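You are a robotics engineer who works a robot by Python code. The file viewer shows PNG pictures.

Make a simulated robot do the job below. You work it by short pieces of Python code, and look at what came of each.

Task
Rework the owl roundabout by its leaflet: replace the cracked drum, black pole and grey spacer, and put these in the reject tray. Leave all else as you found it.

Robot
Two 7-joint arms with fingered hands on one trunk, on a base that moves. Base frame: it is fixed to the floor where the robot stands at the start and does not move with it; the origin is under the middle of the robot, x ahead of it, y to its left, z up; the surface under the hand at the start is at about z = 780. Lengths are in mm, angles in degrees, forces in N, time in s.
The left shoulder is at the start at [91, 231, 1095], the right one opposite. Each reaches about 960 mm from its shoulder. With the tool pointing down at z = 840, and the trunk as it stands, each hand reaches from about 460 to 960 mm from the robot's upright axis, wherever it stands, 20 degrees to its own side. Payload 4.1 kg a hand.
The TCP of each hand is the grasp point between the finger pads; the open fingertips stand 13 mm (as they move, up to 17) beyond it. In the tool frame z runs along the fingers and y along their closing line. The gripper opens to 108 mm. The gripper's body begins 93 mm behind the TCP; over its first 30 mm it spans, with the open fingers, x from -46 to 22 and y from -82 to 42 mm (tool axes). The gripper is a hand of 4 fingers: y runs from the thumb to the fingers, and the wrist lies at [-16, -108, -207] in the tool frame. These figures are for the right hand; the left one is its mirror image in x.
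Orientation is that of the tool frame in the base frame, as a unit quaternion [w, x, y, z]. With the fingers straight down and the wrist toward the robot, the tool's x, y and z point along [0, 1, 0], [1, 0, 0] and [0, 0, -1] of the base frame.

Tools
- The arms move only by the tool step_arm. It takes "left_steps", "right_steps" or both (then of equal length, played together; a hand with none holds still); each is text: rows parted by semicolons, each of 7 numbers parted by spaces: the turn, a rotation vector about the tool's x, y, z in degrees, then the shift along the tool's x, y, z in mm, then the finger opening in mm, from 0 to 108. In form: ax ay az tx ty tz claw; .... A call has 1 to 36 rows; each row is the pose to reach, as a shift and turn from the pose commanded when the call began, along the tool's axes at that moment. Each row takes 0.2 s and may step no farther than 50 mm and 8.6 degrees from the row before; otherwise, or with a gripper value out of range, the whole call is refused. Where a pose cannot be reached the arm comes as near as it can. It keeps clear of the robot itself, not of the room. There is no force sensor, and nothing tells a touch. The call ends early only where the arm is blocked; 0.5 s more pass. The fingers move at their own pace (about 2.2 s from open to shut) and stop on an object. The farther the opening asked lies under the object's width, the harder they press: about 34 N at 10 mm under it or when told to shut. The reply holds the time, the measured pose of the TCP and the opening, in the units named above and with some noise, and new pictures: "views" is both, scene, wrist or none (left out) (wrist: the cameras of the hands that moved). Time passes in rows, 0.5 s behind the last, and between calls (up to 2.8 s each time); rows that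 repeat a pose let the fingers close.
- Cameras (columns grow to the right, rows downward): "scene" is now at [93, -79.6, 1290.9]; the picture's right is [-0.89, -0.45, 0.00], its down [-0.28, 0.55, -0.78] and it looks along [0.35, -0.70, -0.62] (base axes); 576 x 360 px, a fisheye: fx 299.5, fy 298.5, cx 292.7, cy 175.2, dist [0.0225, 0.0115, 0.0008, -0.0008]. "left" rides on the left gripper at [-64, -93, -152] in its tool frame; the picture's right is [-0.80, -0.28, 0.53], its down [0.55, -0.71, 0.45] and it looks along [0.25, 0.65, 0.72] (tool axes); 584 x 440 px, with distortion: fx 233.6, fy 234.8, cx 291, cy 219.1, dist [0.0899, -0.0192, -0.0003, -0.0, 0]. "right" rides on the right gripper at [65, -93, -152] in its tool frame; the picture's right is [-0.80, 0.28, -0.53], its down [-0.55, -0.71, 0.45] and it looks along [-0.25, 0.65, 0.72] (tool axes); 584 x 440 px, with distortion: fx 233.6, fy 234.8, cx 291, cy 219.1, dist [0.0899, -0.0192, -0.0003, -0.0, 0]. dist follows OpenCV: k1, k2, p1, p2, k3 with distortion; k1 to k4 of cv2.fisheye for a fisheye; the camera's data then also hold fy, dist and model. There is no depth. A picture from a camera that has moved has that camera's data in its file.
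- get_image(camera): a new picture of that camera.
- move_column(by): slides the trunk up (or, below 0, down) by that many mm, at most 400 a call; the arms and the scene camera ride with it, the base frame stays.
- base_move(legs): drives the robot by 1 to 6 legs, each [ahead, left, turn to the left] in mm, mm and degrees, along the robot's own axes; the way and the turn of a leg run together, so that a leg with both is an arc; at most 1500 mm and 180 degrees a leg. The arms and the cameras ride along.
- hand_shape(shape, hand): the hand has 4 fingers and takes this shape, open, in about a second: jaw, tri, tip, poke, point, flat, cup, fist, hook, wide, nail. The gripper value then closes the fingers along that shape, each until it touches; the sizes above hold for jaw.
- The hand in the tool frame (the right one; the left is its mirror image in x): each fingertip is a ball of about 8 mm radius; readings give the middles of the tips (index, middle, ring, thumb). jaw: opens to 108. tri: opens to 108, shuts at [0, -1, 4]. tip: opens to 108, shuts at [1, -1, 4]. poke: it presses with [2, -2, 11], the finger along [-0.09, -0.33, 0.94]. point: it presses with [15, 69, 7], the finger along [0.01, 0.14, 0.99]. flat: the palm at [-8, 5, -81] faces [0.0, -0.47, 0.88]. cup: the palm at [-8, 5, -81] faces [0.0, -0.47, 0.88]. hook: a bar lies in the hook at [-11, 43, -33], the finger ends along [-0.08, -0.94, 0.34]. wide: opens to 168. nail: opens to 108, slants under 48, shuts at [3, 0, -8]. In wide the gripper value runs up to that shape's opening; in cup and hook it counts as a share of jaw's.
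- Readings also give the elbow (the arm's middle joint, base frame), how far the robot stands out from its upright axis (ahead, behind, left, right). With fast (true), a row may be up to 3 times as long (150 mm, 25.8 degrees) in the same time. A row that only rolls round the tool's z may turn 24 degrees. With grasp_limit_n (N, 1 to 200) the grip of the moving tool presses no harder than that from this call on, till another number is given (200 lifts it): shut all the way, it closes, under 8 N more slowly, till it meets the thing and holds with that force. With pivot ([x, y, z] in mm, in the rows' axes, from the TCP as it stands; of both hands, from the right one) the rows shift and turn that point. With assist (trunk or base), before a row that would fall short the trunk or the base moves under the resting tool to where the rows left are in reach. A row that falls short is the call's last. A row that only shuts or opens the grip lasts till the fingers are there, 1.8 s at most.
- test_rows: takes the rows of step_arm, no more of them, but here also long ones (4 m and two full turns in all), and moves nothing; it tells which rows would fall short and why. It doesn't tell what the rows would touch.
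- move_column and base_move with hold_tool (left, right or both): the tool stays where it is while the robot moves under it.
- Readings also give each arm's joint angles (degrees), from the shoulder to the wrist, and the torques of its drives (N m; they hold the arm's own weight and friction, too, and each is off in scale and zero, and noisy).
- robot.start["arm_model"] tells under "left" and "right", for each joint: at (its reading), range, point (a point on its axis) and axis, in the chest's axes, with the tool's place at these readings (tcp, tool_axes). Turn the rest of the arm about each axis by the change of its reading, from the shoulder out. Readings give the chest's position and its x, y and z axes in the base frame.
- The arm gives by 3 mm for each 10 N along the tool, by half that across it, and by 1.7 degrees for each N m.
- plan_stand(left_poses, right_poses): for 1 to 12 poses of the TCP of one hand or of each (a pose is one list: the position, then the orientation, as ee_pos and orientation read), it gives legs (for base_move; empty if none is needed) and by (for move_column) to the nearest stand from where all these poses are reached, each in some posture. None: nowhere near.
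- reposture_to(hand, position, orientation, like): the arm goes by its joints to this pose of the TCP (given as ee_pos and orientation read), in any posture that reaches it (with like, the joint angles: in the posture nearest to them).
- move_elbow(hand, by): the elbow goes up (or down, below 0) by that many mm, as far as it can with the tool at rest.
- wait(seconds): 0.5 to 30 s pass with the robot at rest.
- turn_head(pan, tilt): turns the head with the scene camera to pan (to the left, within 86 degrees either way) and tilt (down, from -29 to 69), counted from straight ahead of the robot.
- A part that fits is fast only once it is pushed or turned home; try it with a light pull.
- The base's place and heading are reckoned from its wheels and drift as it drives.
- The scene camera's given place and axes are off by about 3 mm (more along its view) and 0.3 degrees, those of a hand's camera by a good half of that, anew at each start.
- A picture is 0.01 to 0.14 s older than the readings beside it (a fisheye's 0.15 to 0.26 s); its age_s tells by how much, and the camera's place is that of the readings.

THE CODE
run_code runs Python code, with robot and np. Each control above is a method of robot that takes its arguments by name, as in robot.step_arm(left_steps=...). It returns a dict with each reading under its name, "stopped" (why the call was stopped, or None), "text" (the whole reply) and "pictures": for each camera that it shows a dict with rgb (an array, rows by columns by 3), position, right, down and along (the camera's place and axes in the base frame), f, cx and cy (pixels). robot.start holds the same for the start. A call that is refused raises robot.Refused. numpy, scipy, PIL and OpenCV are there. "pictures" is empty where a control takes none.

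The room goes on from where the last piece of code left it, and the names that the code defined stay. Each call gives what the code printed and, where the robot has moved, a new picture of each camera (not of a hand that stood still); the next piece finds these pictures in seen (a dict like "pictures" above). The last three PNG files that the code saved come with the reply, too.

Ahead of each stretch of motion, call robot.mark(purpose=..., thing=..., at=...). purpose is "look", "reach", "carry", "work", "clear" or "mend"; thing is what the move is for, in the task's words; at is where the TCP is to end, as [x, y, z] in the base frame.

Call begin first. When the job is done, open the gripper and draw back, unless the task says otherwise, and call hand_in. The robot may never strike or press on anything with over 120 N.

Request:
begin()

```text
The code runs in /workdir/runs/start0.
time: 0.0
left_ee_pos: [628.2, -34.5, 1074.2]
left_orientation: [-0.001, 0.707, 0.707, 0.0]
left_opening: 107.6
left_shape: jaw
left_fingertips: [[-9.3, 60.9, 4.2], [10.3, 61.8, 3.8], [28.2, 62.1, -0.6], [6.4, -60.8, 2.9]]
left_joint angles: [106.0, 38.4, -67.0, 84.8, -105.1, 90.0, -111.5]
left_joint torques: [22.52, 6.75, 8.25, -2.5, -0.07, -0.22, 0.13]
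left_elbow: [440.4, 303.3, 1235.4]
right_ee_pos: [406.3, -557.3, 1031.9]
right_orientation: [-0.002, 0.707, 0.707, 0.0]
right_opening: 107.9
right_shape: jaw
right_fingertips: [[9.5, 61.5, 4.8], [-9.7, 61.8, 4.2], [-27.9, 61.3, -0.2], [-7.6, -60.9, 1.6]]
right_joint angles: [-22.2, 80.5, 57.2, 126.8, 89.4, -89.7, 24.3]
right_joint torques: [3.32, 16.48, 7.96, -1.97, -1.26, 0.64, 0.06]
right_elbow: [23.0, -618.9, 1036.7]
trunk travel left (down, up): [-575.0, 365.0]
robot x, y, heading: [-1.4, 0.8, -0.1]
stands out: [710.0, 289.0, 371.0, 689.0]
chest position: [4.2, -1.9, 1068.1]
chest axes: [[1.0, 0.0, -0.0031], [0.0, 1.0, 0.0021], [0.0031, -0.0021, 1.0]]
head pan, tilt: [-63.1, 38.2]
at 0 s; pictures: scene, right, left
```

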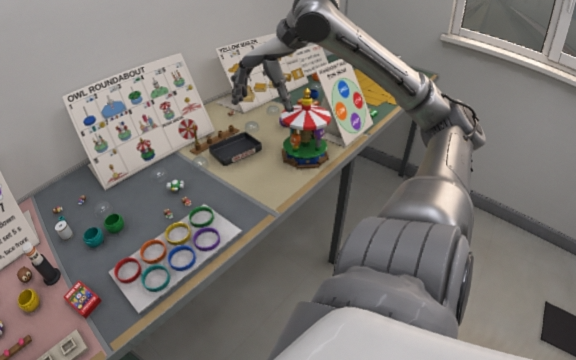

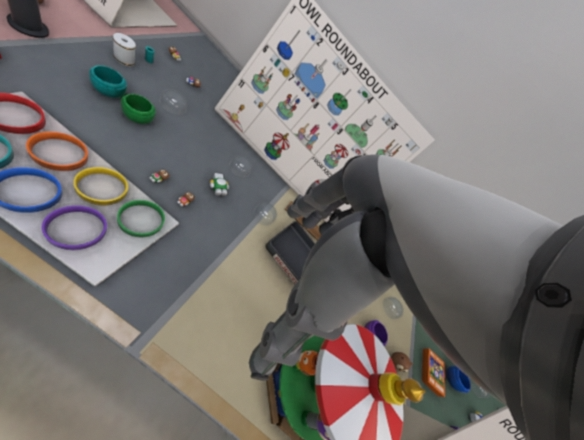

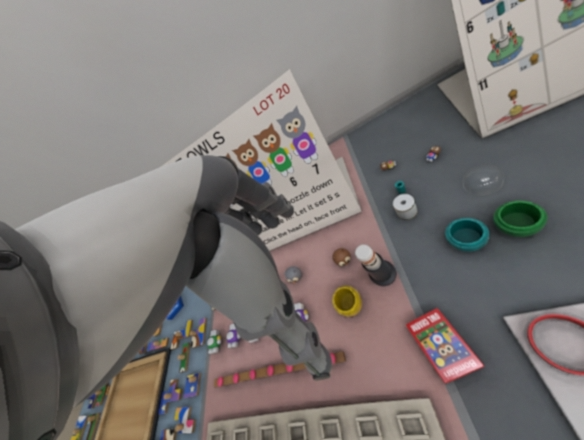

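```python
import cv2, os, json
from PIL import Image
print(os.getcwd())
print(robot.start.keys())
for k,v in robot.start['pictures'].items():
    print(k,{a:(b if a!='rgb' else b.shape) for a,b in v.items()})
print(json.dumps(robot.start['arm_model'],default=str))
def save(rgb,name,box=None,s=3):
    im=Image.fromarray(np.asarray(rgb).astype(np.uint8))
    if box: im=im.crop(box)
    im=im.resize((int(im.width*s),int(im.height*s)),Image.LANCZOS)
    im.save(name)
P=robot.start['pictures']
save(P['scene']['rgb'],'s0.png',s=3)
save(P['right']['rgb'],'r0.png',s=3)
save(P['scene']['rgb'],'s0c.png',box=(180,40,400,200),s=7)
```

```text
/workdir/runs/start0
dict_keys(['stopped', 'text', 'time', 'left_ee_pos', 'left_orientation', 'left_opening', 'left_shape', 'left_fingertips', 'left_joint angles', 'left_joint torques', 'left_elbow', 'right_ee_pos', 'right_orientation', 'right_opening', 'right_shape', 'right_fingertips', 'right_joint angles', 'right_joint torques', 'right_elbow', 'trunk travel left (down, up)', 'robot x, y, heading', 'stands out', 'chest position', 'chest axes', 'head pan, tilt', 'pictures', 'arm_model'])
scene {'position': array([  93. ,  -79.6, 1290.9]), 'right': array([-0.8919, -0.4522,  0.0018]), 'down': array([-0.2819,  0.553 , -0.784 ]), 'along': array([ 0.3536, -0.6998, -0.6207]), 'f': 299.5, 'cx': 292.7, 'cy': 175.2, 'fy': 298.5, 'dist': array([ 0.0225,  0.0115,  0.0008, -0.0008]), 'model': 'fisheye', 'age_s': 0.204, 'rgb': (360, 576, 3)}
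right {'position': array([ 313.6, -494.3, 1182. ]), 'right': array([ 0.2832, -0.7982,  0.5317]), 'down': array([-0.7064, -0.5485, -0.4472]), 'along': array([ 0.6486, -0.249 , -0.7193]), 'f': 233.6, 'cx': 291.0, 'cy': 219.1, 'fy': 234.8, 'dist': array([ 0.0899, -0.0192, -0.0003, -0.    ,  0.    ]), 'model': 'radial', 'age_s': 0.097, 'rgb': (440, 584, 3)}
left {'position': array([ 535.6,  -99.8, 1226.2]), 'right': array([-0.2842, -0.7971, -0.5328]), 'down': array([-0.7066,  0.5497, -0.4455]), 'along': array([ 0.648 ,  0.25  , -0.7194]), 'f': 233.6, 'cx': 291.0, 'cy': 219.1, 'fy': 234.8, 'dist': array([ 0.0899, -0.0192, -0.0003, -0.    ,  0.    ]), 'model': 'radial', 'age_s': 0.101, 'rgb': (440, 584, 3)}
{"left": {"at": [106.01, 38.35, -67.04, 84.78, -105.12, 90.04, -111.55], "range": [[-66.0, 170.0], [-23.0, 147.0], [-147.0, 147.0], [2.0, 144.0], [-164.0, 164.0], [-115.0, 115.0], [-172.0, 172.0]], "point": [[66.7, 167.9, 0.2], [87.5, 233.4, 26.6], [190.4, 264.3, 67.3], [437.0, 306.4, 168.5], [495.3, 219.4, 202.9], [512.7, -13.3, 217.1], [546.0, -13.4, 173.3]], "axis": [[0.0009, -0.956, -0.2935], [-0.2786, -0.2821, 0.918], [-0.8953, -0.2696, -0.3546], [0.3921, -0.0994, -0.9145], [-0.2919, 0.9293, -0.2262], [0.7399, 0.3693, 0.5623], [-0.6059, 0.0025, 0.7956]], "slides": [false, false, false, false, false, false, false], "tcp": [621.9, -30.1, 10.7], "tool_axes": [[-0.0002, 1.0, -0.0033], [1.0, 0.0002, 0.0051], [0.0051, -0.0033, -1.0]]}, "right": {"at": [-22.15, 80.45, 57.15, 126.82, 89.36, -89.66, 24.3], "range": [[-66.0, 170.0], [-23.0, 147.0], [-147.0, 147.0], [2.0, 144.0], [-164.0, 164.0], [-115.0, 115.0], [-172.0, 172.0]], "point": [[66.7, -163.4, 0.9], [58.5, -236.5, 2.5], [39.1, -348.7, -12.7], [18.4, -617.2, -29.9], [105.9, -602.3, 35.5], [290.8, -568.9, 174.6], [324.1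, -569.0, 130.8]], "axis": [[-0.0009, -0.9547, 0.2975], [-0.9273, 0.1122, 0.3571], [-0.1692, -0.9766, -0.1326], [-0.5979, -0.0052, 0.8015], [0.7286, 0.4133, 0.5462], [0.3274, -0.9106, 0.2523], [0.6059, -0.0025, -0.7955]], "slides": [false, false, false, false, false, false, false], "tcp": [400.1, -553.3, -31.9], "tool_axes": [[0.0, 1.0, -0.0032], [1.0, 0.0001, 0.0051], [0.0051, -0.0032, -1.0]]}}
at 0 s; pictures: s0.png, r0.png, s0c.png
```

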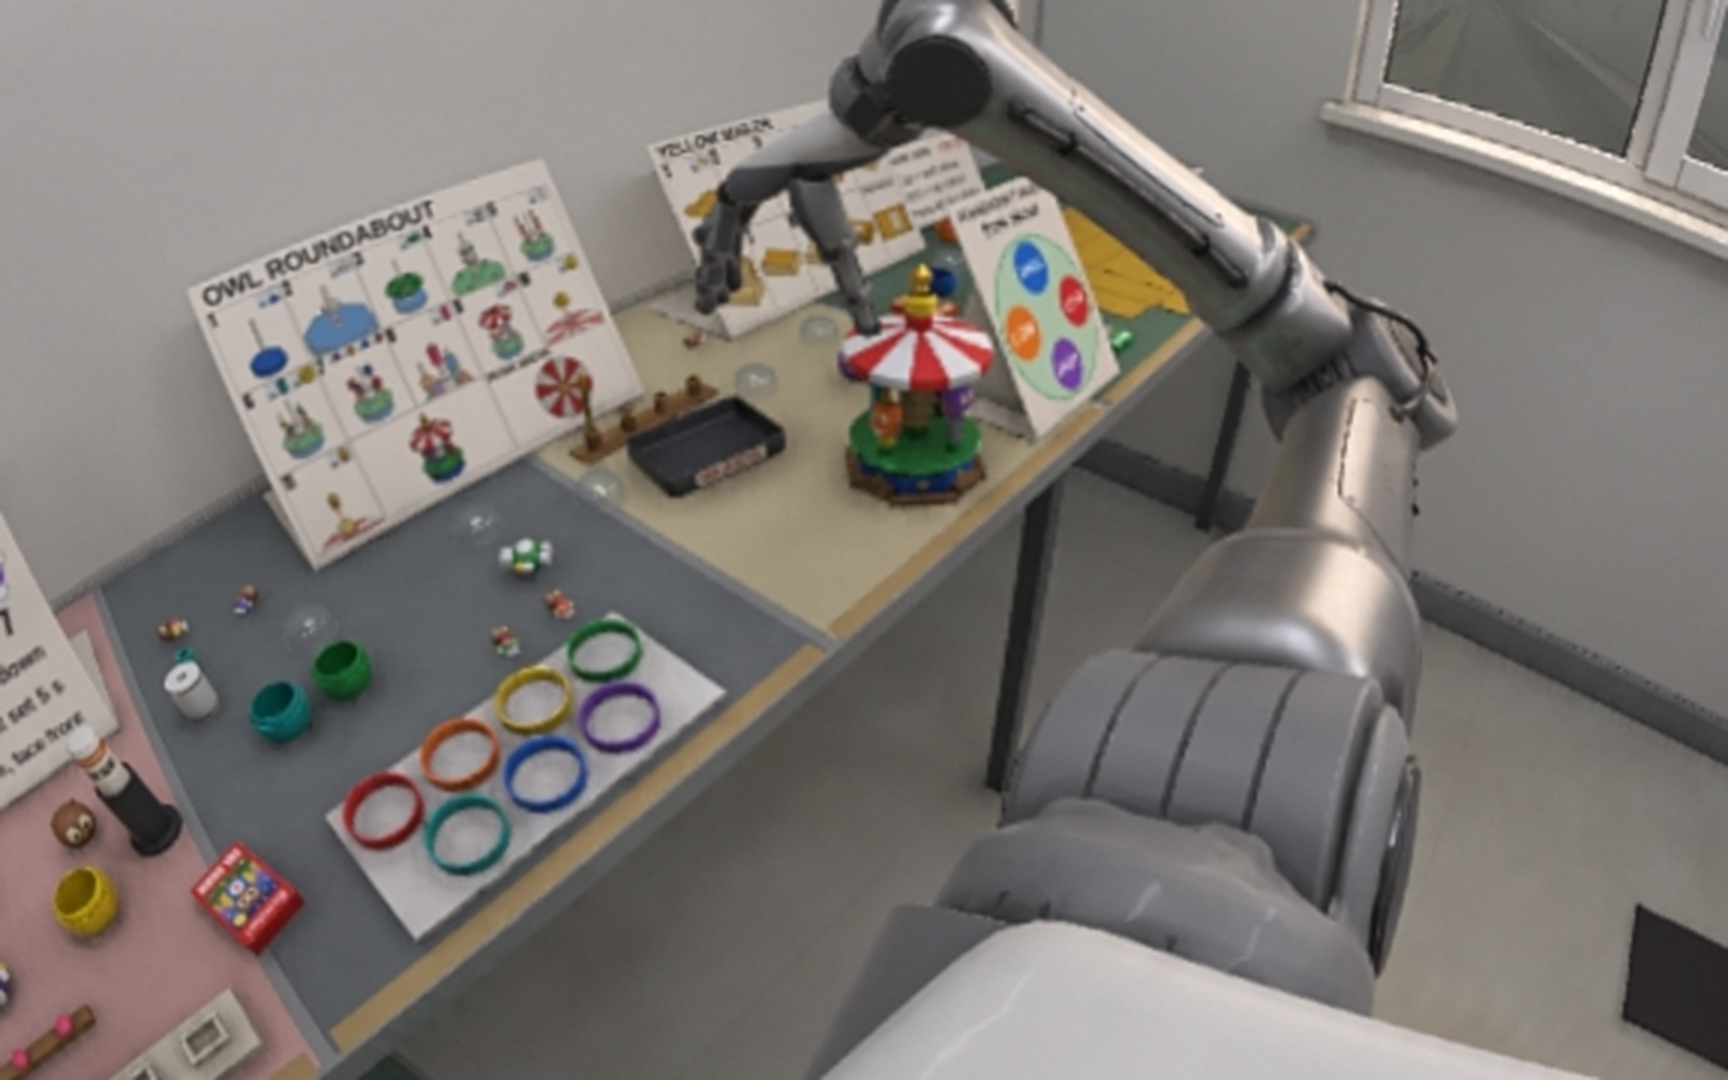

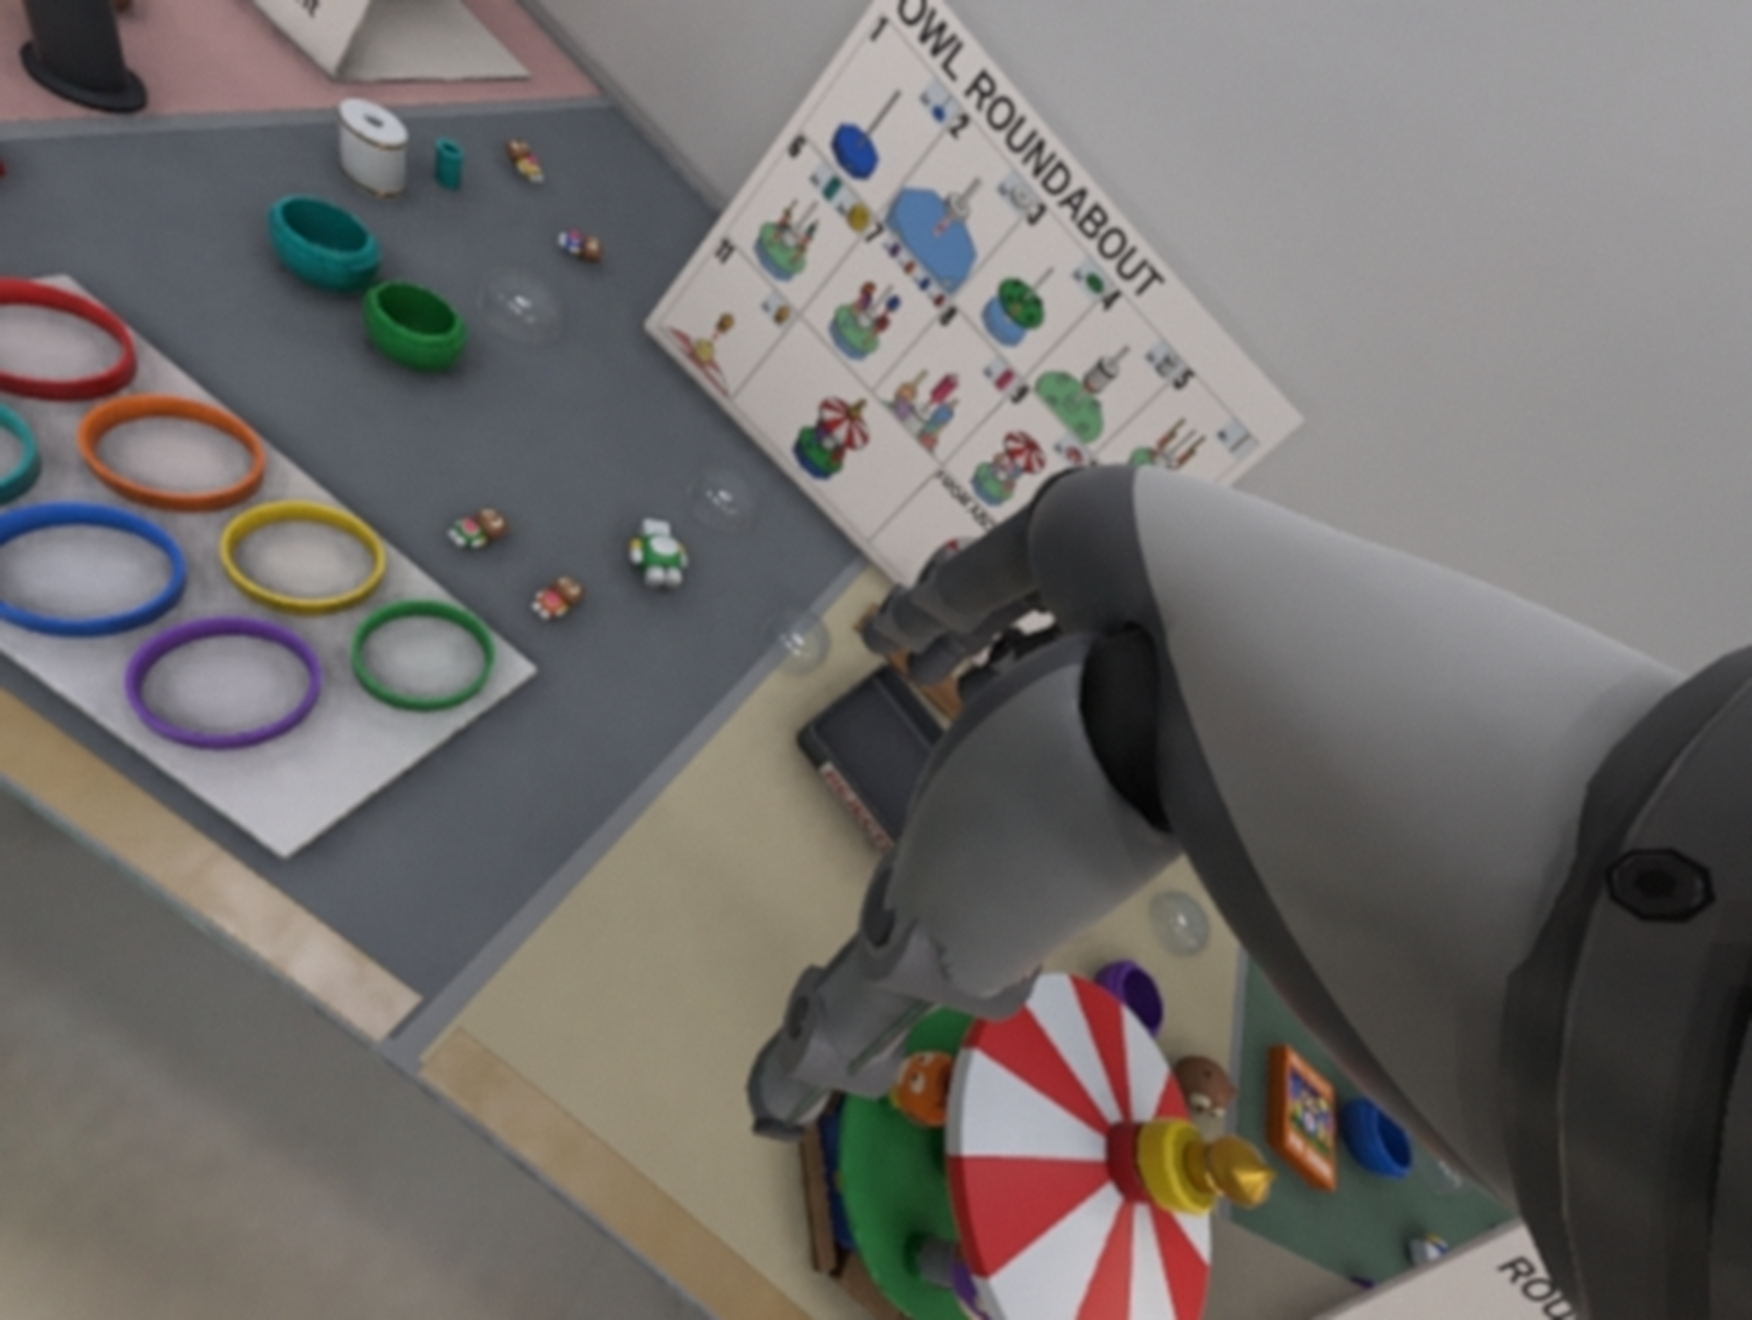

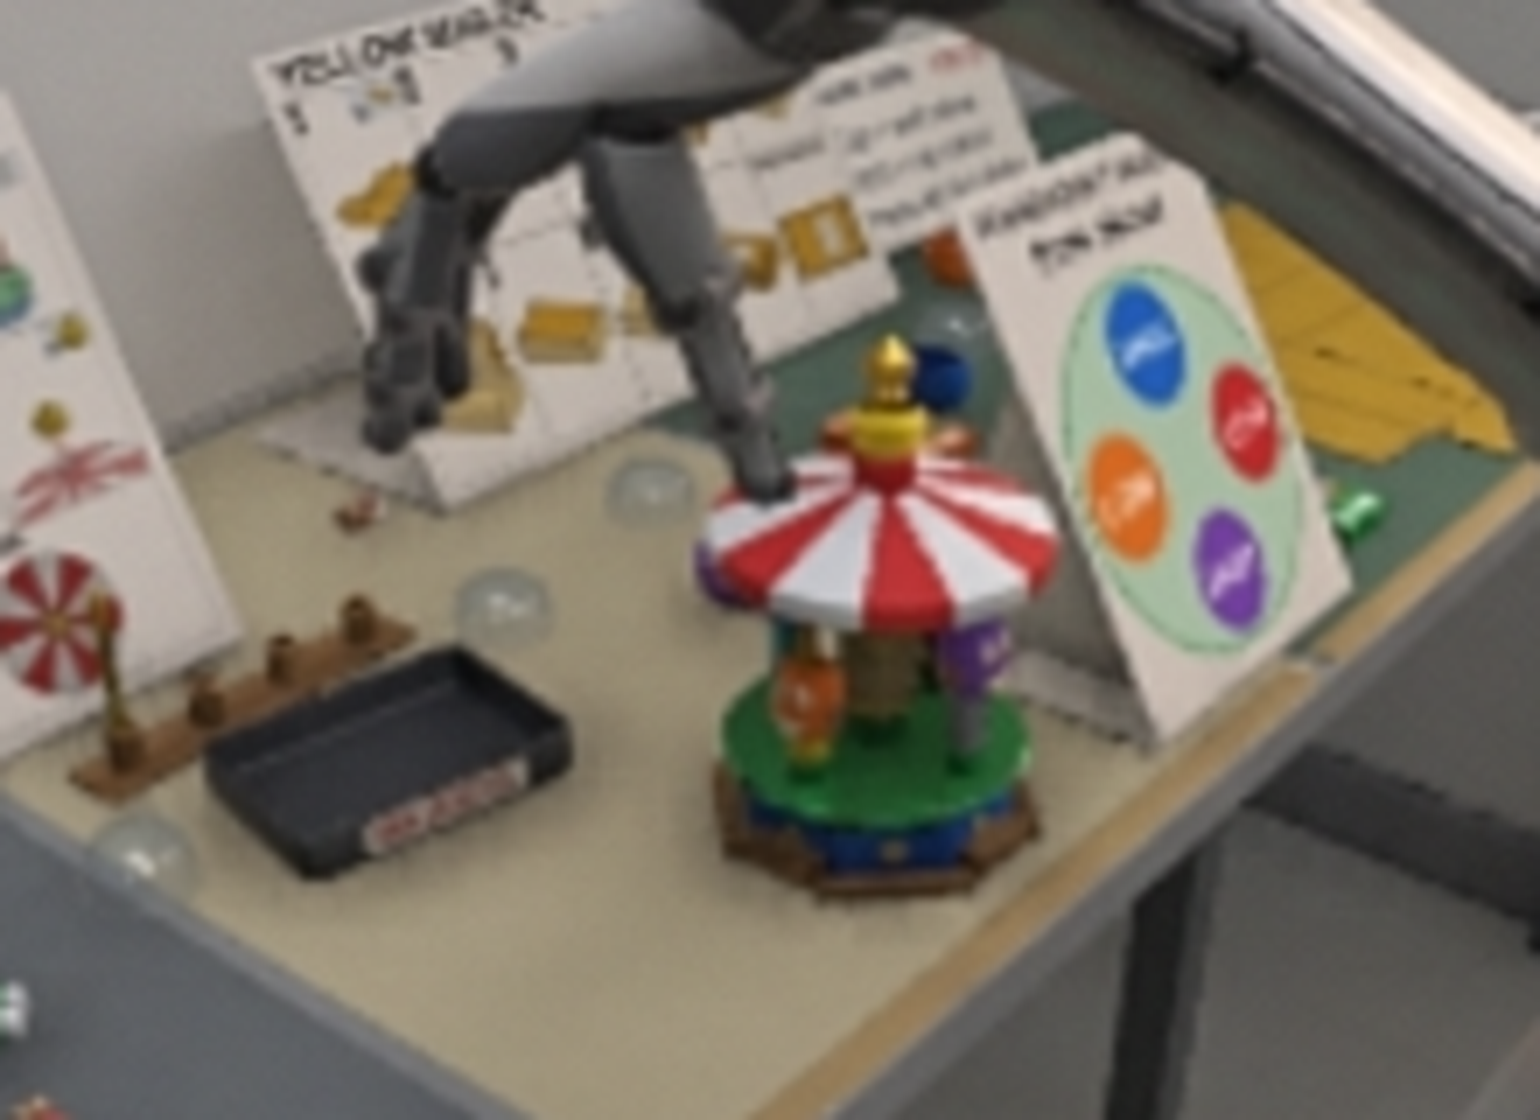

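```python
from scipy.spatial.transform import Rotation as Rot
np.set_printoptions(precision=1,suppress=True,linewidth=160)
def Kof(p): return np.array([[p['f'],0,p['cx']],[0,p.get('fy',p['f']),p['cy']],[0,0,1.]])
def Rof(p):
    M=np.array([p['right'],p['down'],p['along']],float).T
    U,S,Vt=np.linalg.svd(M); return U@Vt
def ray(p,uv):
    uv=np.array(uv,float).reshape(-1,1,2)
    if p['model']=='fisheye': n=cv2.fisheye.undistortPoints(uv,Kof(p),np.array(p['dist'],float))
    else: n=cv2.undistortPointsIter(uv,Kof(p),np.array(p['dist'],float),None,None,(cv2.TERM_CRITERIA_COUNT|cv2.TERM_CRITERIA_EPS,100,1e-9)) if hasattr(cv2,'undistortPointsIter') else cv2.undistortPoints(uv,Kof(p),np.array(p['dist'],float))
    n=n.reshape(-1,2); d=np.c_[n,np.ones(len(n))]@Rof(p).T
    d/=np.linalg.norm(d,axis=1)[:,None]
    return d if len(d)>1 else d[0]
def onz(p,uv,z=780):
    d=ray(p,uv); o=np.array(p['position'],float)
    if d.ndim==1: return o+d*(z-o[2])/d[2]
    return o+d*((z-o[2])/d[:,2])[:,None]
def proj(p,X):
    X=np.array(X,float); one=X.ndim==1
    c=(X.reshape(-1,3)-np.array(p['position']))@Rof(p)
    fx,fy,cx,cy=p['f'],p.get('fy',p['f']),p['cx'],p['cy']; k=p['dist']
    if p['model']=='fisheye':
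        r=np.hypot(c[:,0],c[:,1]); th=np.arctan2(r,c[:,2])
        td=th*(1+k[0]*th**2+k[1]*th**4+k[2]*th**6+k[3]*th**8)
        x=c[:,0]/np.maximum(r,1e-9)*td; y=c[:,1]/np.maximum(r,1e-9)*td
    else:
        a=c[:,0]/c[:,2]; b=c[:,1]/c[:,2]; r2=a*a+b*b
        s=1+k[0]*r2+k[1]*r2**2+k[4]*r2**3
        x=a*s+2*k[2]*a*b+k[3]*(r2+2*a*a); y=b*s+k[2]*(r2+2*b*b)+2*k[3]*a*b
    o=np.c_[fx*x+cx,fy*y+cy]
    return o[0] if one else o
def tri(obs):
    A=np.zeros((3,3));b=np.zeros(3)
    for p,uv in obs:
        d=ray(p,uv); M=np.eye(3)-np.outer(d,d); A+=M; b+=M@np.array(p['position'])
    X=np.linalg.solve(A,b)
    return X,[np.round(proj(p,X)-np.array(uv),1).tolist() for p,uv in obs]
S,Rr,L=P['scene'],P['right'],P['left']
def px(x,y,s=3,ox=0,oy=0): return ((x+.5)/s-.5+ox,(y+.5)/s-.5+oy)
print('finial tip',tri([(S,px(892,338,7,180,40)),(Rr,px(1272,1180))]))
print('drum top',tri([(S,px(184,677)),(Rr,px(373,121)),(L,(404,201))]))
print('teal top',tri([(S,px(184,653)),(Rr,px(449,146)),(L,(399,184))]))
print('paper corner',tri([(S,px(725,692)),(Rr,px(287,857))]))
print('paper corner',tri([(S,px(612,612)),(Rr,px(537,670))]))
print('leaflet BL',tri([(S,px(316,570)),(Rr,px(645,326)),(L,(483,137))]))
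print('leaflet TR',tri([(S,px(541,159)),(Rr,px(1305,419))]))
for n,uv in dict(edge1=(335,1050),edge2=(825,652),edge3=(1200,330),base=(918,470),tray1=(675,497),tray2=(786,445),rackL=(580,458),rackR=(715,392),leafBR=(645,395),card1=(1036,440),card2=(1118,372),back1=(100,588),back2=(640,305),leg=(1030,490)).items():
    print(n,onz(S,px(*uv)))
def ortho(p,x0,x1,y0,y1,z,s=1.0):
    # top view: up=+x, left=+y
    xs=np.arange(x1,x0,-1/s); ys=np.arange(y1,y0,-1/s)
    X,Y=np.meshgrid(xs,ys,indexing='ij')
    uv=proj(p,np.c_[X.ravel(),Y.ravel(),np.full(X.size,z)]).astype(np.float32)
    return cv2.remap(p['rgb'],uv[:,0].reshape(X.shape),uv[:,1].reshape(X.shape),cv2.INTER_CUBIC)
Image.fromarray(ortho(S,-200,1000,-1400,100,780)).save('o.png')
```

```text
finial tip (array([ 387.9, -747. , 1002.9]), [[0.6, -0.3], [-1.4, -2.0]])
drum top (array([ 778. , -170.3,  821.7]), [[1.0, 0.1], [1.1, -1.3], [-0.8, 1.5]])
teal top (array([ 825.1, -187.9,  808.5]), [[0.9, 0.4], [0.7, -1.4], [-0.4, 0.7]])
paper corner (array([ 389.2, -418.5,  787.5]), [[1.2, 0.2], [0.7, -2.2]])
paper corner (array([ 520.7, -445. ,  787.4]), [[1.3, 0.6], [0.6, -2.1]])
leaflet BL (array([ 829.6, -343.9,  786.2]), [[1.1, -0.0], [0.4, -1.1], [-1.3, 1.1]])
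leaflet TR (array([ 892.5, -794.2, 1041. ]), [[0.0, 0.4], [0.7, -0.4]])
edge1 [445.7 -51.1 780. ]
edge2 [ 350.  -494.8  780. ]
edge3 [  188.7 -1245.1   780. ]
base [ 390.7 -754.6  780. ]
tray1 [ 581.8 -607.   780. ]
tray2 [ 532.6 -734.1  780. ]
rackL [ 718.2 -616.6  780. ]
rackR [ 666.5 -793.6  780. ]
leafBR [ 738.6 -752.6  780. ]
card1 [ 303.  -863.3  780. ]
card2 [  262.1 -1060.4   780. ]
back1 [1082.1 -179.9  780. ]
back2 [ 914.9 -954.2  780. ]
leg [ 278.9 -774.   780. ]
at 0 s; pictures: o.png
```

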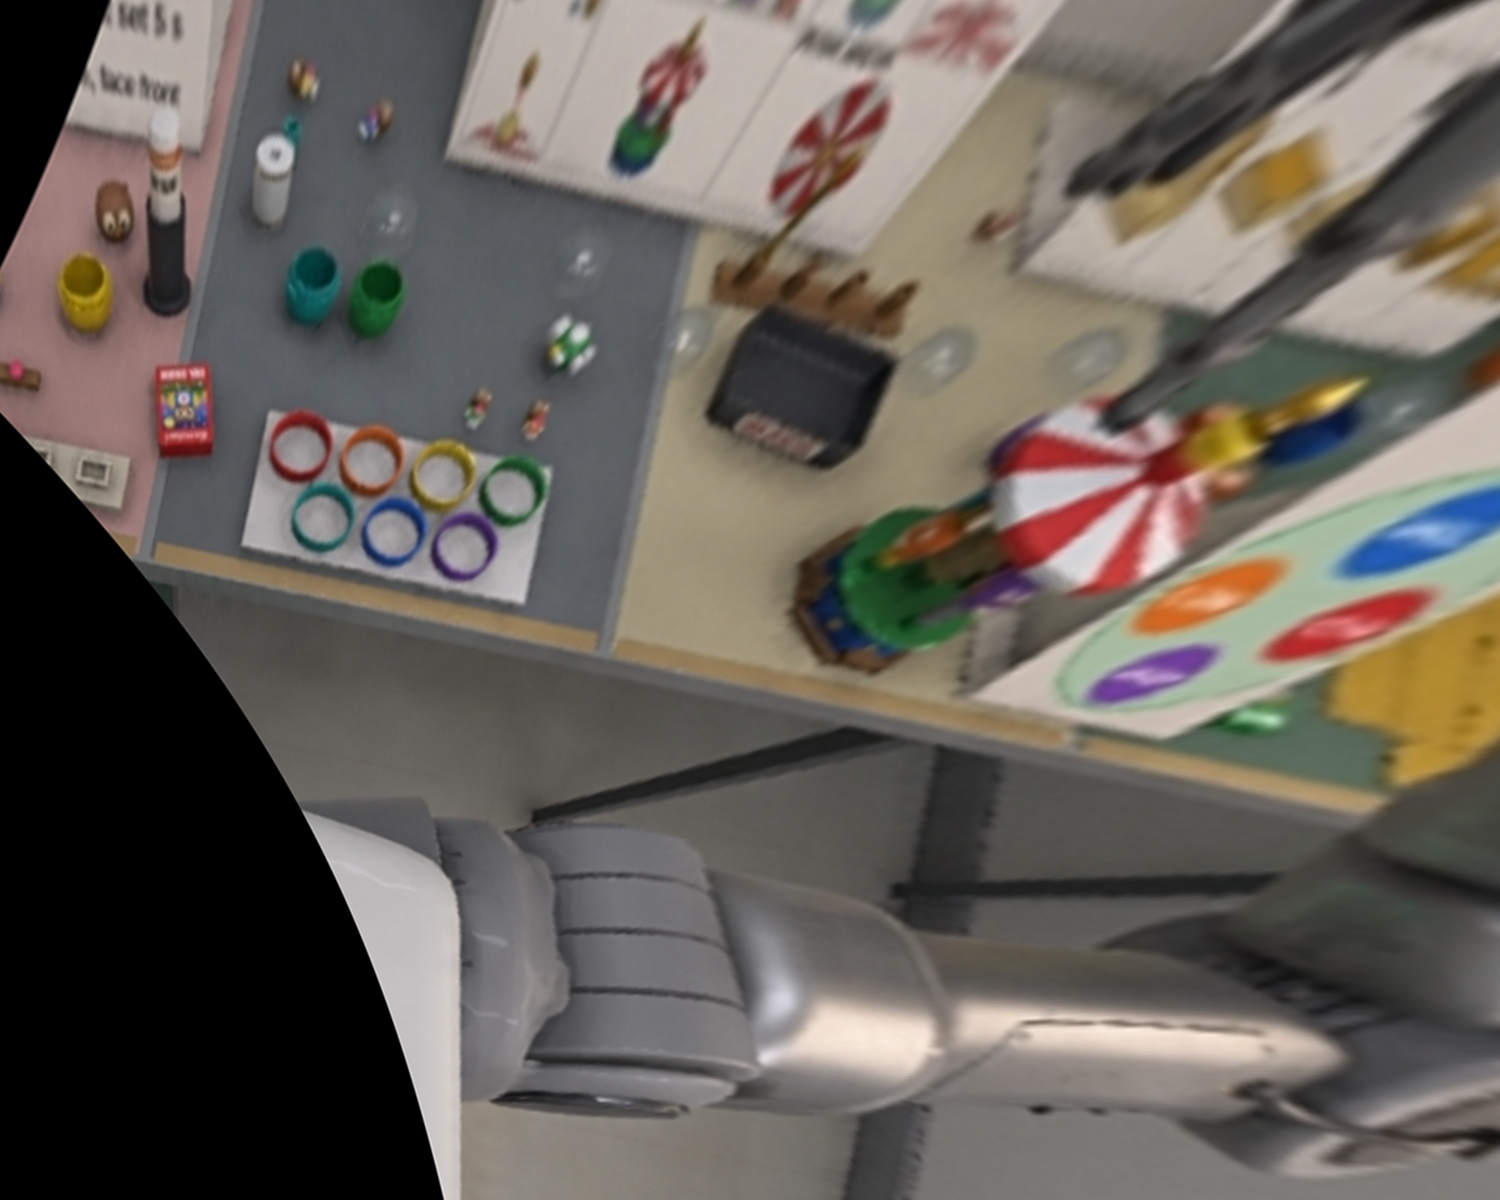

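```python
def grab(cam,n=1):
    ps=[]
    for i in range(n):
        r=robot.get_image(camera=cam)
        ps.append(r['pictures'][cam])
    p=dict(ps[-1]); p['rgb']=np.mean([q['rgb'].astype(float) for q in ps],0).round().astype(np.uint8)
    for k in ('position','right','down','along'): p[k]=np.mean([q[k] for q in ps],0)
    return p
r=robot.get_image(camera='right'); print(r.keys()); print(r['text'])
Rr=grab('right',6); S=grab('scene',6)
def plane(p,o,u,v,W,H,s=3):
    a=np.arange(0,W,1/s); b=np.arange(0,H,1/s)
    B,A=np.meshgrid(b,a,indexing='ij')
    X=o+A.ravel()[:,None]*u+B.ravel()[:,None]*v
    uv=proj(p,X).astype(np.float32)
    return cv2.remap(p['rgb'],uv[:,0].reshape(A.shape),uv[:,1].reshape(A.shape),cv2.INTER_LANCZOS4)
def sharp(im,sig=3,a=1.0):
    b=cv2.GaussianBlur(im,(0,0),sig); return cv2.addWeighted(im,1+a,b,-a,0)
BL=np.array([829.6,-343.9,786.2]); TR=np.array([892.5,-794.2,1041.])
lu=np.array([-np.sin(np.radians(12)),-np.cos(np.radians(12)),0])
w=(TR-BL)@lu; up=TR-BL-w*lu; h=np.linalg.norm(up); lv=-up/h
print(w,h)
TL=BL+up
Image.fromarray(sharp(plane(Rr,TL-10*lu-10*lv,lu,lv,w+20,h+20,4),5,1.0)).save('a.png')
Image.fromarray(sharp(plane(S,TL-10*lu-10*lv,lu,lv,w+20,h+20,4),7,1.0)).save('b.png')
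```

```text
dict_keys(['stopped', 'text', 'taken', 'pictures'])
taken
427.3822192579957 298.3185858475977
at 0 s; pictures: a.png, b.png
```

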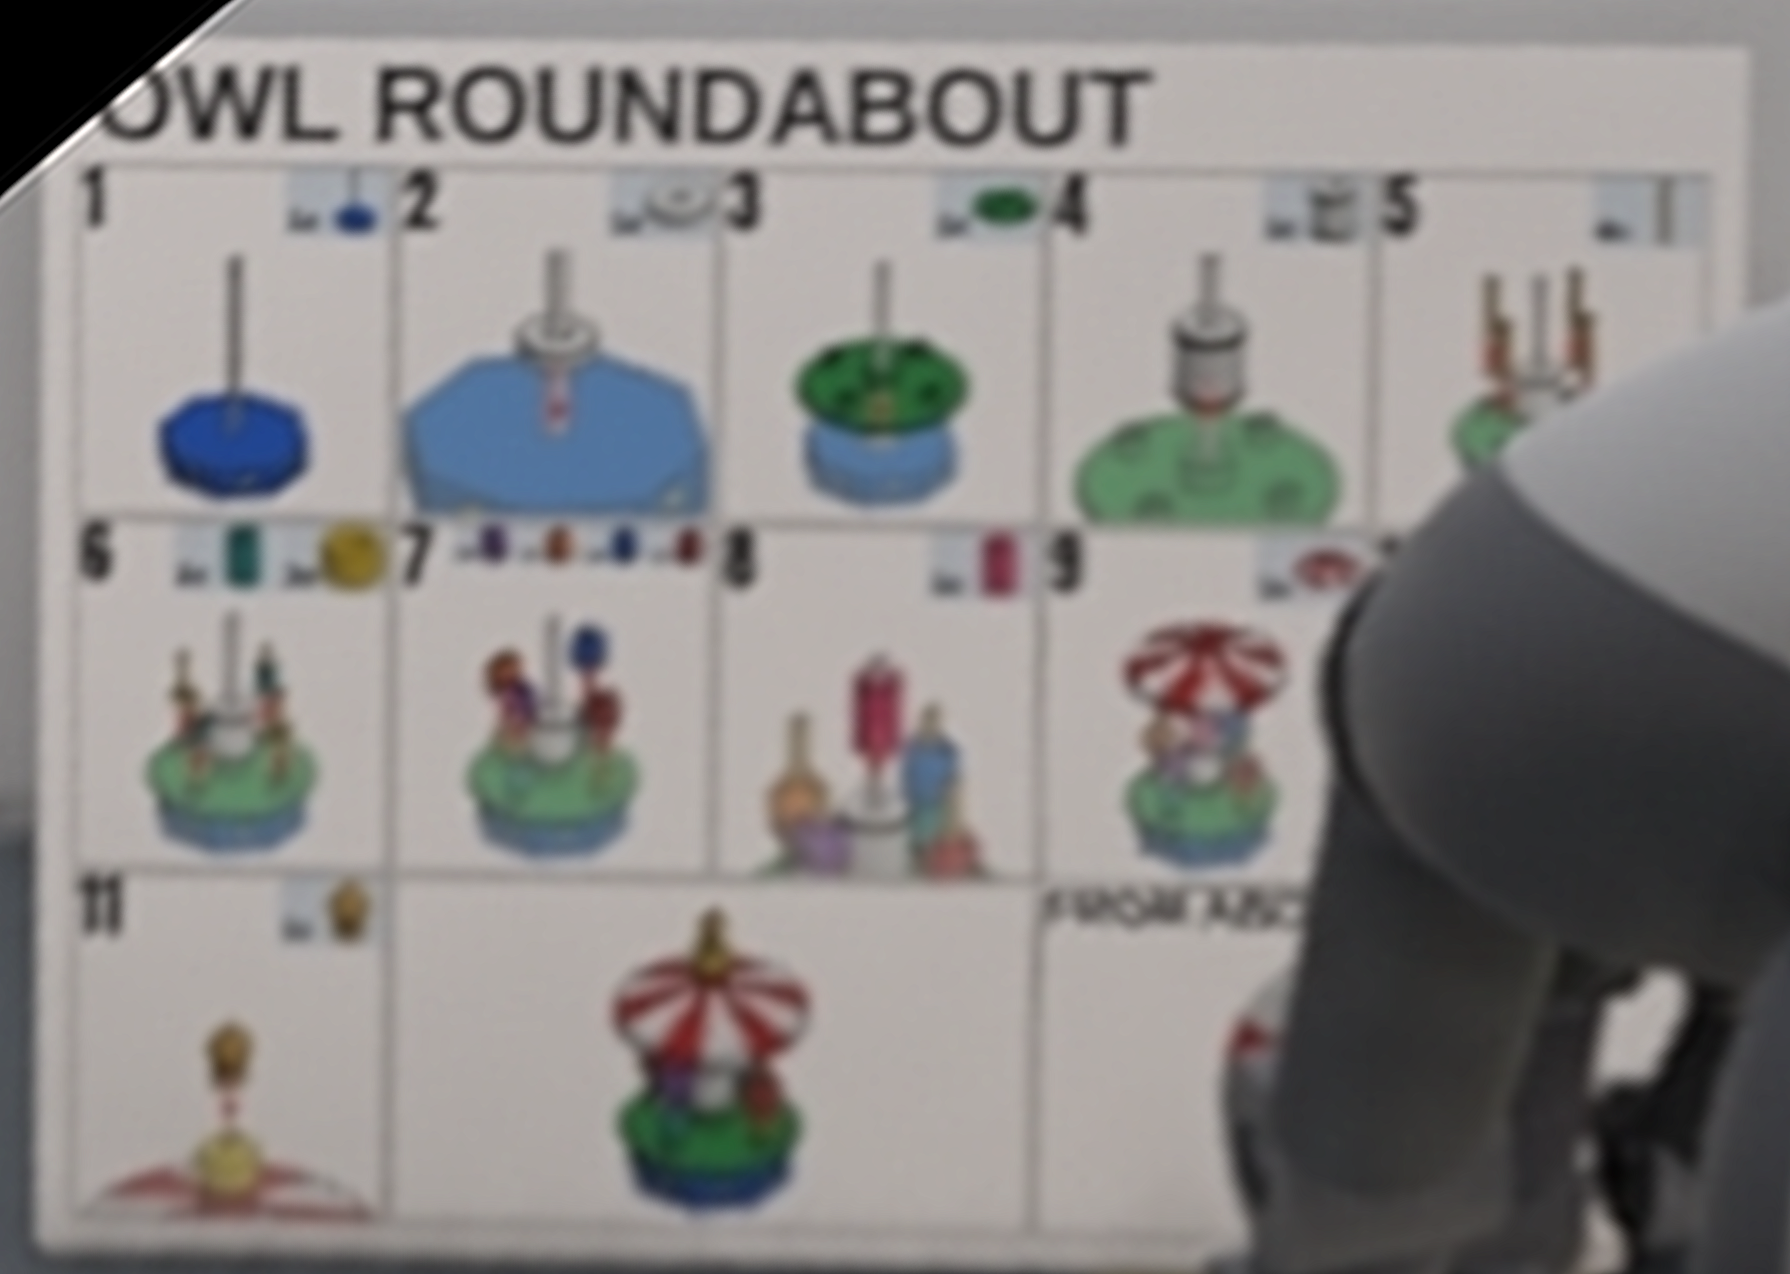

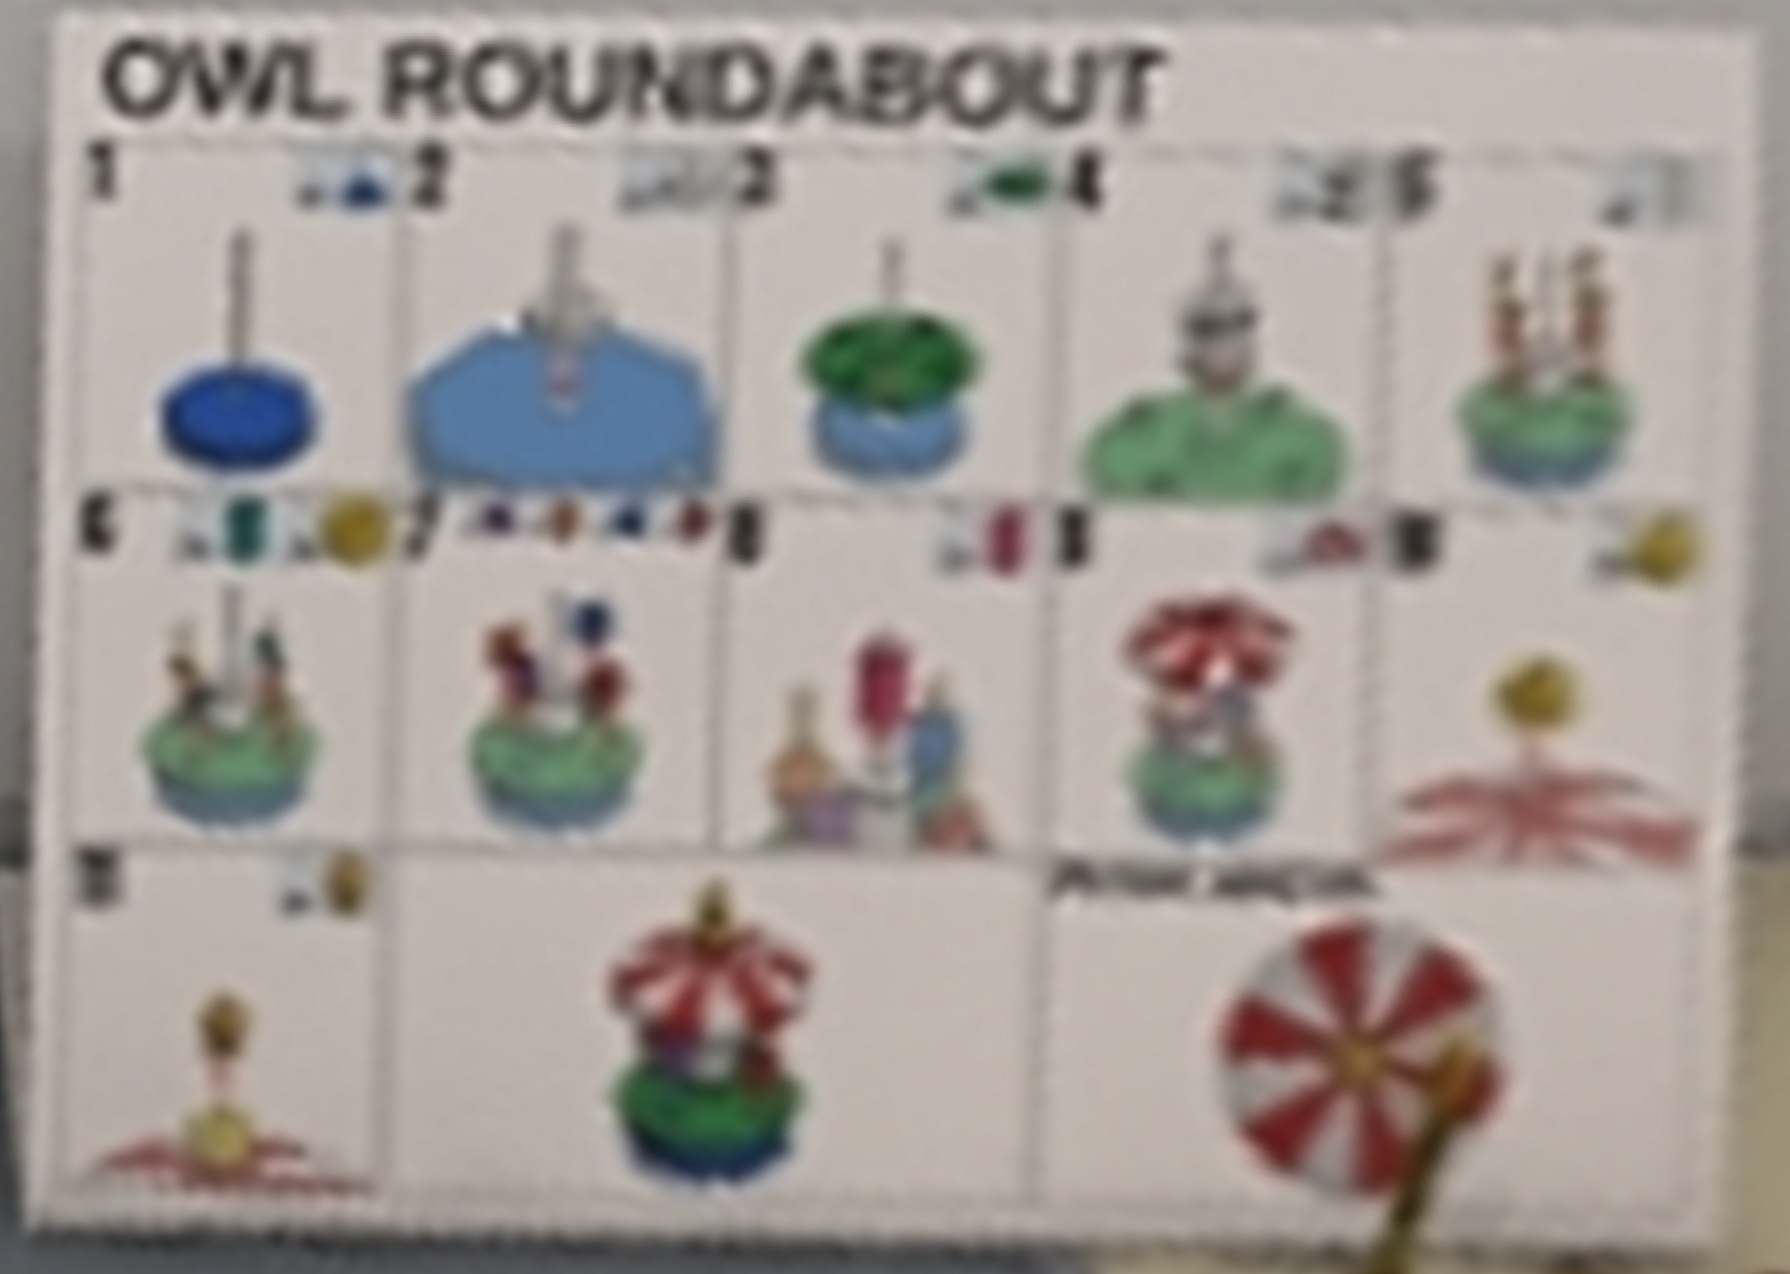

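```python
A12=np.radians(-12); nT=np.array([np.cos(A12),np.sin(A12),0]); tT=np.array([-np.sin(A12),np.cos(A12),0]); Z=np.array([0,0,1.])
RT=np.array([nT,tT,Z]).T
def T(X): return np.array(X)@RT      # base -> table frame
def B(x): return np.array(x,float)@RT.T    # table -> base
for n,uv in dict(leg=(998,790),leg2=(1205,528),mat1=(1638,905),mat2=(1622,1020),mat3=(1727,950)).items(): print(n,T(onz(S,px(*uv),0)))
print('card TL?',T(tri([(S,px(952,210,7,180,40)),(Rr,px(1330,1315))])[0]))
for z in (950,980,1000,1020): print(z,T(onz(S,px(952,210,7,180,40),z)),T(onz(S,px(1135,135,7,180,40),z)))
print(T(onz(S,px(1036,440),785)),T(onz(S,px(1118,372),785)))
def Rdown(yaw):  # tool pointing down, tool y along heading yaw (deg, base frame)
    a=np.radians(yaw); y=np.array([np.cos(a),np.sin(a),0]); z=np.array([0,0,-1.]); return np.array([np.cross(y,z),y,z]).T
def quat(R): q=Rot.from_matrix(R).as_quat(); return [q[3],q[0],q[1],q[2]]
def Rq(q): return Rot.from_quat([q[1],q[2],q[3],q[0]]).as_matrix()
print(quat(Rdown(0)))
AM=robot.start['arm_model']
def fk(hand,q,full=False):
    m=AM[hand]; M=np.eye(4); pts=[]
    for i in range(7):
        a=np.array(m['axis'][i]); a=a/np.linalg.norm(a); p=np.array(m['point'][i])
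        pts.append(M[:3,:3]@p+M[:3,3])
        R=Rot.from_rotvec(a*np.radians(q[i]-m['at'][i])).as_matrix()
        E=np.eye(4);E[:3,:3]=R;E[:3,3]=p-R@p; M=M@E
    pos=M[:3,:3]@np.array(m['tcp'])+M[:3,3]; R=M[:3,:3]@np.array(m['tool_axes']).T
    return (pos,R,np.array(pts)) if full else (pos,R)
from scipy.optimize import least_squares
def ik(hand,pos,R,q0,w=0.02):
    rg=np.array(AM[hand]['range']); q0=np.clip(np.array(q0,float),rg[:,0]+.1,rg[:,1]-.1)
    def f(q):
        p,Rr_=fk(hand,q); return np.r_[p-pos,Rot.from_matrix(Rr_@R.T).as_rotvec()*300,w*(q-q0)]
    s=least_squares(f,q0,bounds=(rg[:,0],rg[:,1])); return s.x,np.linalg.norm(s.fun[:6])
q0R=[20,60,57,110,89,-90,60]; q0L=[60,50,-60,90,-100,90,-70]
for hand,q0,pts in (('right',q0R,[(535,-230,1040),(535,-230,860),(520,-60,800),(732,-140,830),(823,-59,880)]),('left',q0L,[(846,408,800),(796,416,810),(535,-230,1040),(570,-260,880),(823,-59,880)])):
    for p in pts:
        for yaw in ((0,30,60) if hand=='right' else (0,-30,-60)):
            q,e=ik(hand,np.array(p)-[4,-2,1068],Rdown(yaw),q0); print(hand,p,yaw,q,round(e,1),fk(hand,q,1)[2][3]+[4,-2,1068])
```

```text
leg [ 507.5 -885.6    0. ]
leg2 [  515.4 -1819.6     0. ]
mat1 [ -671.4 -1332.2     0. ]
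mat2 [ -674. -1073.     0.]
mat3 [ -895.6 -1331.1     0. ]
card TL? [ 465.1 -571.7 1082.8]
950 [ 697.6 -921.7  950. ] [  702.1 -1113.9   950. ]
980 [ 645.7 -845.7  980. ] [  649.8 -1021.    980. ]
1000 [ 611.1 -795.1 1000. ] [ 614.9 -959.1 1000. ]
1020 [ 576.4 -744.4 1020. ] [ 580.  -897.2 1020. ]
[ 472.3 -774.4  785. ] [ 473.2 -973.7  785. ]
[np.float64(0.0), np.float64(0.7071067811865475), np.float64(0.7071067811865475), np.float64(0.0)]
right (535, -230, 1040) 0 [  59.3   58.5  -21.1  138.4   69.9 -115.    72.1] 0.0 [ 358.3 -506.2 1033. ]
right (535, -230, 1040) 30 [  51.9   51.    -5.6  133.6   77.6 -111.1   38.9] 0.0 [ 359.1 -488.8  975.4]
right (535, -230, 1040) 60 [  51.5   45.8    2.1  124.6   91.9 -111.9   10.3] 0.0 [ 370.2 -467.3  956.4]
right (535, -230, 860) 0 [  31.9   44.1  -25.9  140.6   35.  -110.    58.6] 0.0 [ 290.6 -475.3  853.5]
right (535, -230, 860) 30 [ 27.9  46.5 -15.3 137.7  53.6 -95.9  28.7] 0.0 [ 266.4 -495.   854.1]
right (535, -230, 860) 60 [ 29.1  44.3  -7.3 129.7  74.7 -95.9  -3. ] 0.0 [ 275.6 -486.   851.7]
right (520, -60, 800) 0 [  40.4   25.8  -52.3  132.7   16.9 -115.    72.6] 0.0 [ 348.  -351.6  818.5]
right (520, -60, 800) 30 [ 34.6  28.  -41.6 134.2  28.9 -99.7  41.2] 0.0 [ 319.2 -375.8  802.9]
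right (520, -60, 800) 60 [ 34.3  30.  -32.7 130.6  51.3 -91.4  11. ] 0.0 [ 318.1 -391.4  810.5]
right (732, -140, 830) 0 [ 49.2  26.  -33.3  97.6  25.  -93.9  46.9] 0.0 [ 393.5 -344.4  871. ]
right (732, -140, 830) 30 [ 48.3  28.4 -27.   96.4  42.8 -85.1  15.8] 0.0 [ 388.5 -363.6  874.5]
right (732, -140, 830) 60 [ 51.3  27.3 -20.3  87.1  61.8 -87.6 -18.9] 0.0 [ 402.4 -354.3  890.7]
right (823, -59, 880) 0 [ 66.5  15.  -34.4  69.   25.6 -86.4  43.3] 0.0 [ 451.6 -242.8  950.3]
right (823, -59, 880) 30 [ 66.   17.4 -28.3  68.   41.9 -79.6  10.5] 0.0 [ 452.1 -261.1  954. ]
right (823, -59, 880) 60 [ 71.6  15.7 -20.5  53.2  58.7 -82.2 -28.4] 0.0 [ 463.9 -242.3  990.1]
left (846, 408, 800) 0 [  72.9   54.9  -77.    44.3  -89.9   42.9 -172. ] 17.8 [ 401.1  461.5 1061.5]
left (846, 408, 800) -30 [  81.4   62.5  -98.4   64.8  -90.1   26.1 -172. ] 118.9 [ 379.5  487.5 1113.9]
left (846, 408, 800) -60 [  84.3   34.3 -141.5    6.8 -164.   -71.5  -83. ] 41.1 [ 459.9  341.2 1056.6]
left (796, 416, 810) 0 [  62.5   59.9  -55.4   55.3 -102.6   52.  -172. ] 0.0 [ 363.6  501.9 1033.9]
left (796, 416, 810) -30 [  82.    68.6  -98.8   73.   -90.1   27.  -172. ] 104.2 [ 352.   513.7 1129.4]
left (796, 416, 810) -60 [  84.3   36.5 -141.3    7.  -164.   -77.1  -83.8] 6.2 [ 455.9  355.1 1061.3]
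left (535, -230, 1040) 0 [ 110.8   10.3  -63.5   72.5 -112.    97.5  -98. ] 0.0 [ 437.8  116.9 1215.9]
left (535, -230, 1040) -30 [ 104.5   16.   -59.9   78.6 -109.2   83.1 -125.1] 0.0 [ 457.5  165.5 1191.1]
left (535, -230, 1040) -60 [  96.8   16.8  -53.7   75.8 -100.1   75.  -161. ] 0.0 [ 469.8  186.9 1145.6]
left (570, -260, 880) 0 [  98.8    1.6  -71.4   66.4 -123.2   87.3  -95.6] 0.0 [ 447.1   87.4 1117. ]
left (570, -260, 880) -30 [  93.8    8.7  -69.4   73.1 -119.9   71.3 -123.4] 0.0 [ 465.   139.9 1100.4]
left (570, -260, 880) -60 [  86.5   10.6  -63.4   69.5 -107.7   61.6 -164.4] 0.0 [ 469.7  167.2 1059.2]
left (823, -59, 880) 0 [  91.    15.1  -67.6   36.5 -118.4   65.2 -136.6] 0.0 [ 473.6  186.1 1095.7]
left (823, -59, 880) -30 [  90.6   21.   -78.2   38.8  -90.    50.7 -172. ] 9.4 [ 476.3  224.9 1098.9]
left (823, -59, 880) -60 [  93.8   30.7  -90.    62.6  -90.    36.8 -172. ] 112.3 [ 471.   281.2 1133. ]
at 0 s; pictures: none, as the robot has not moved
```

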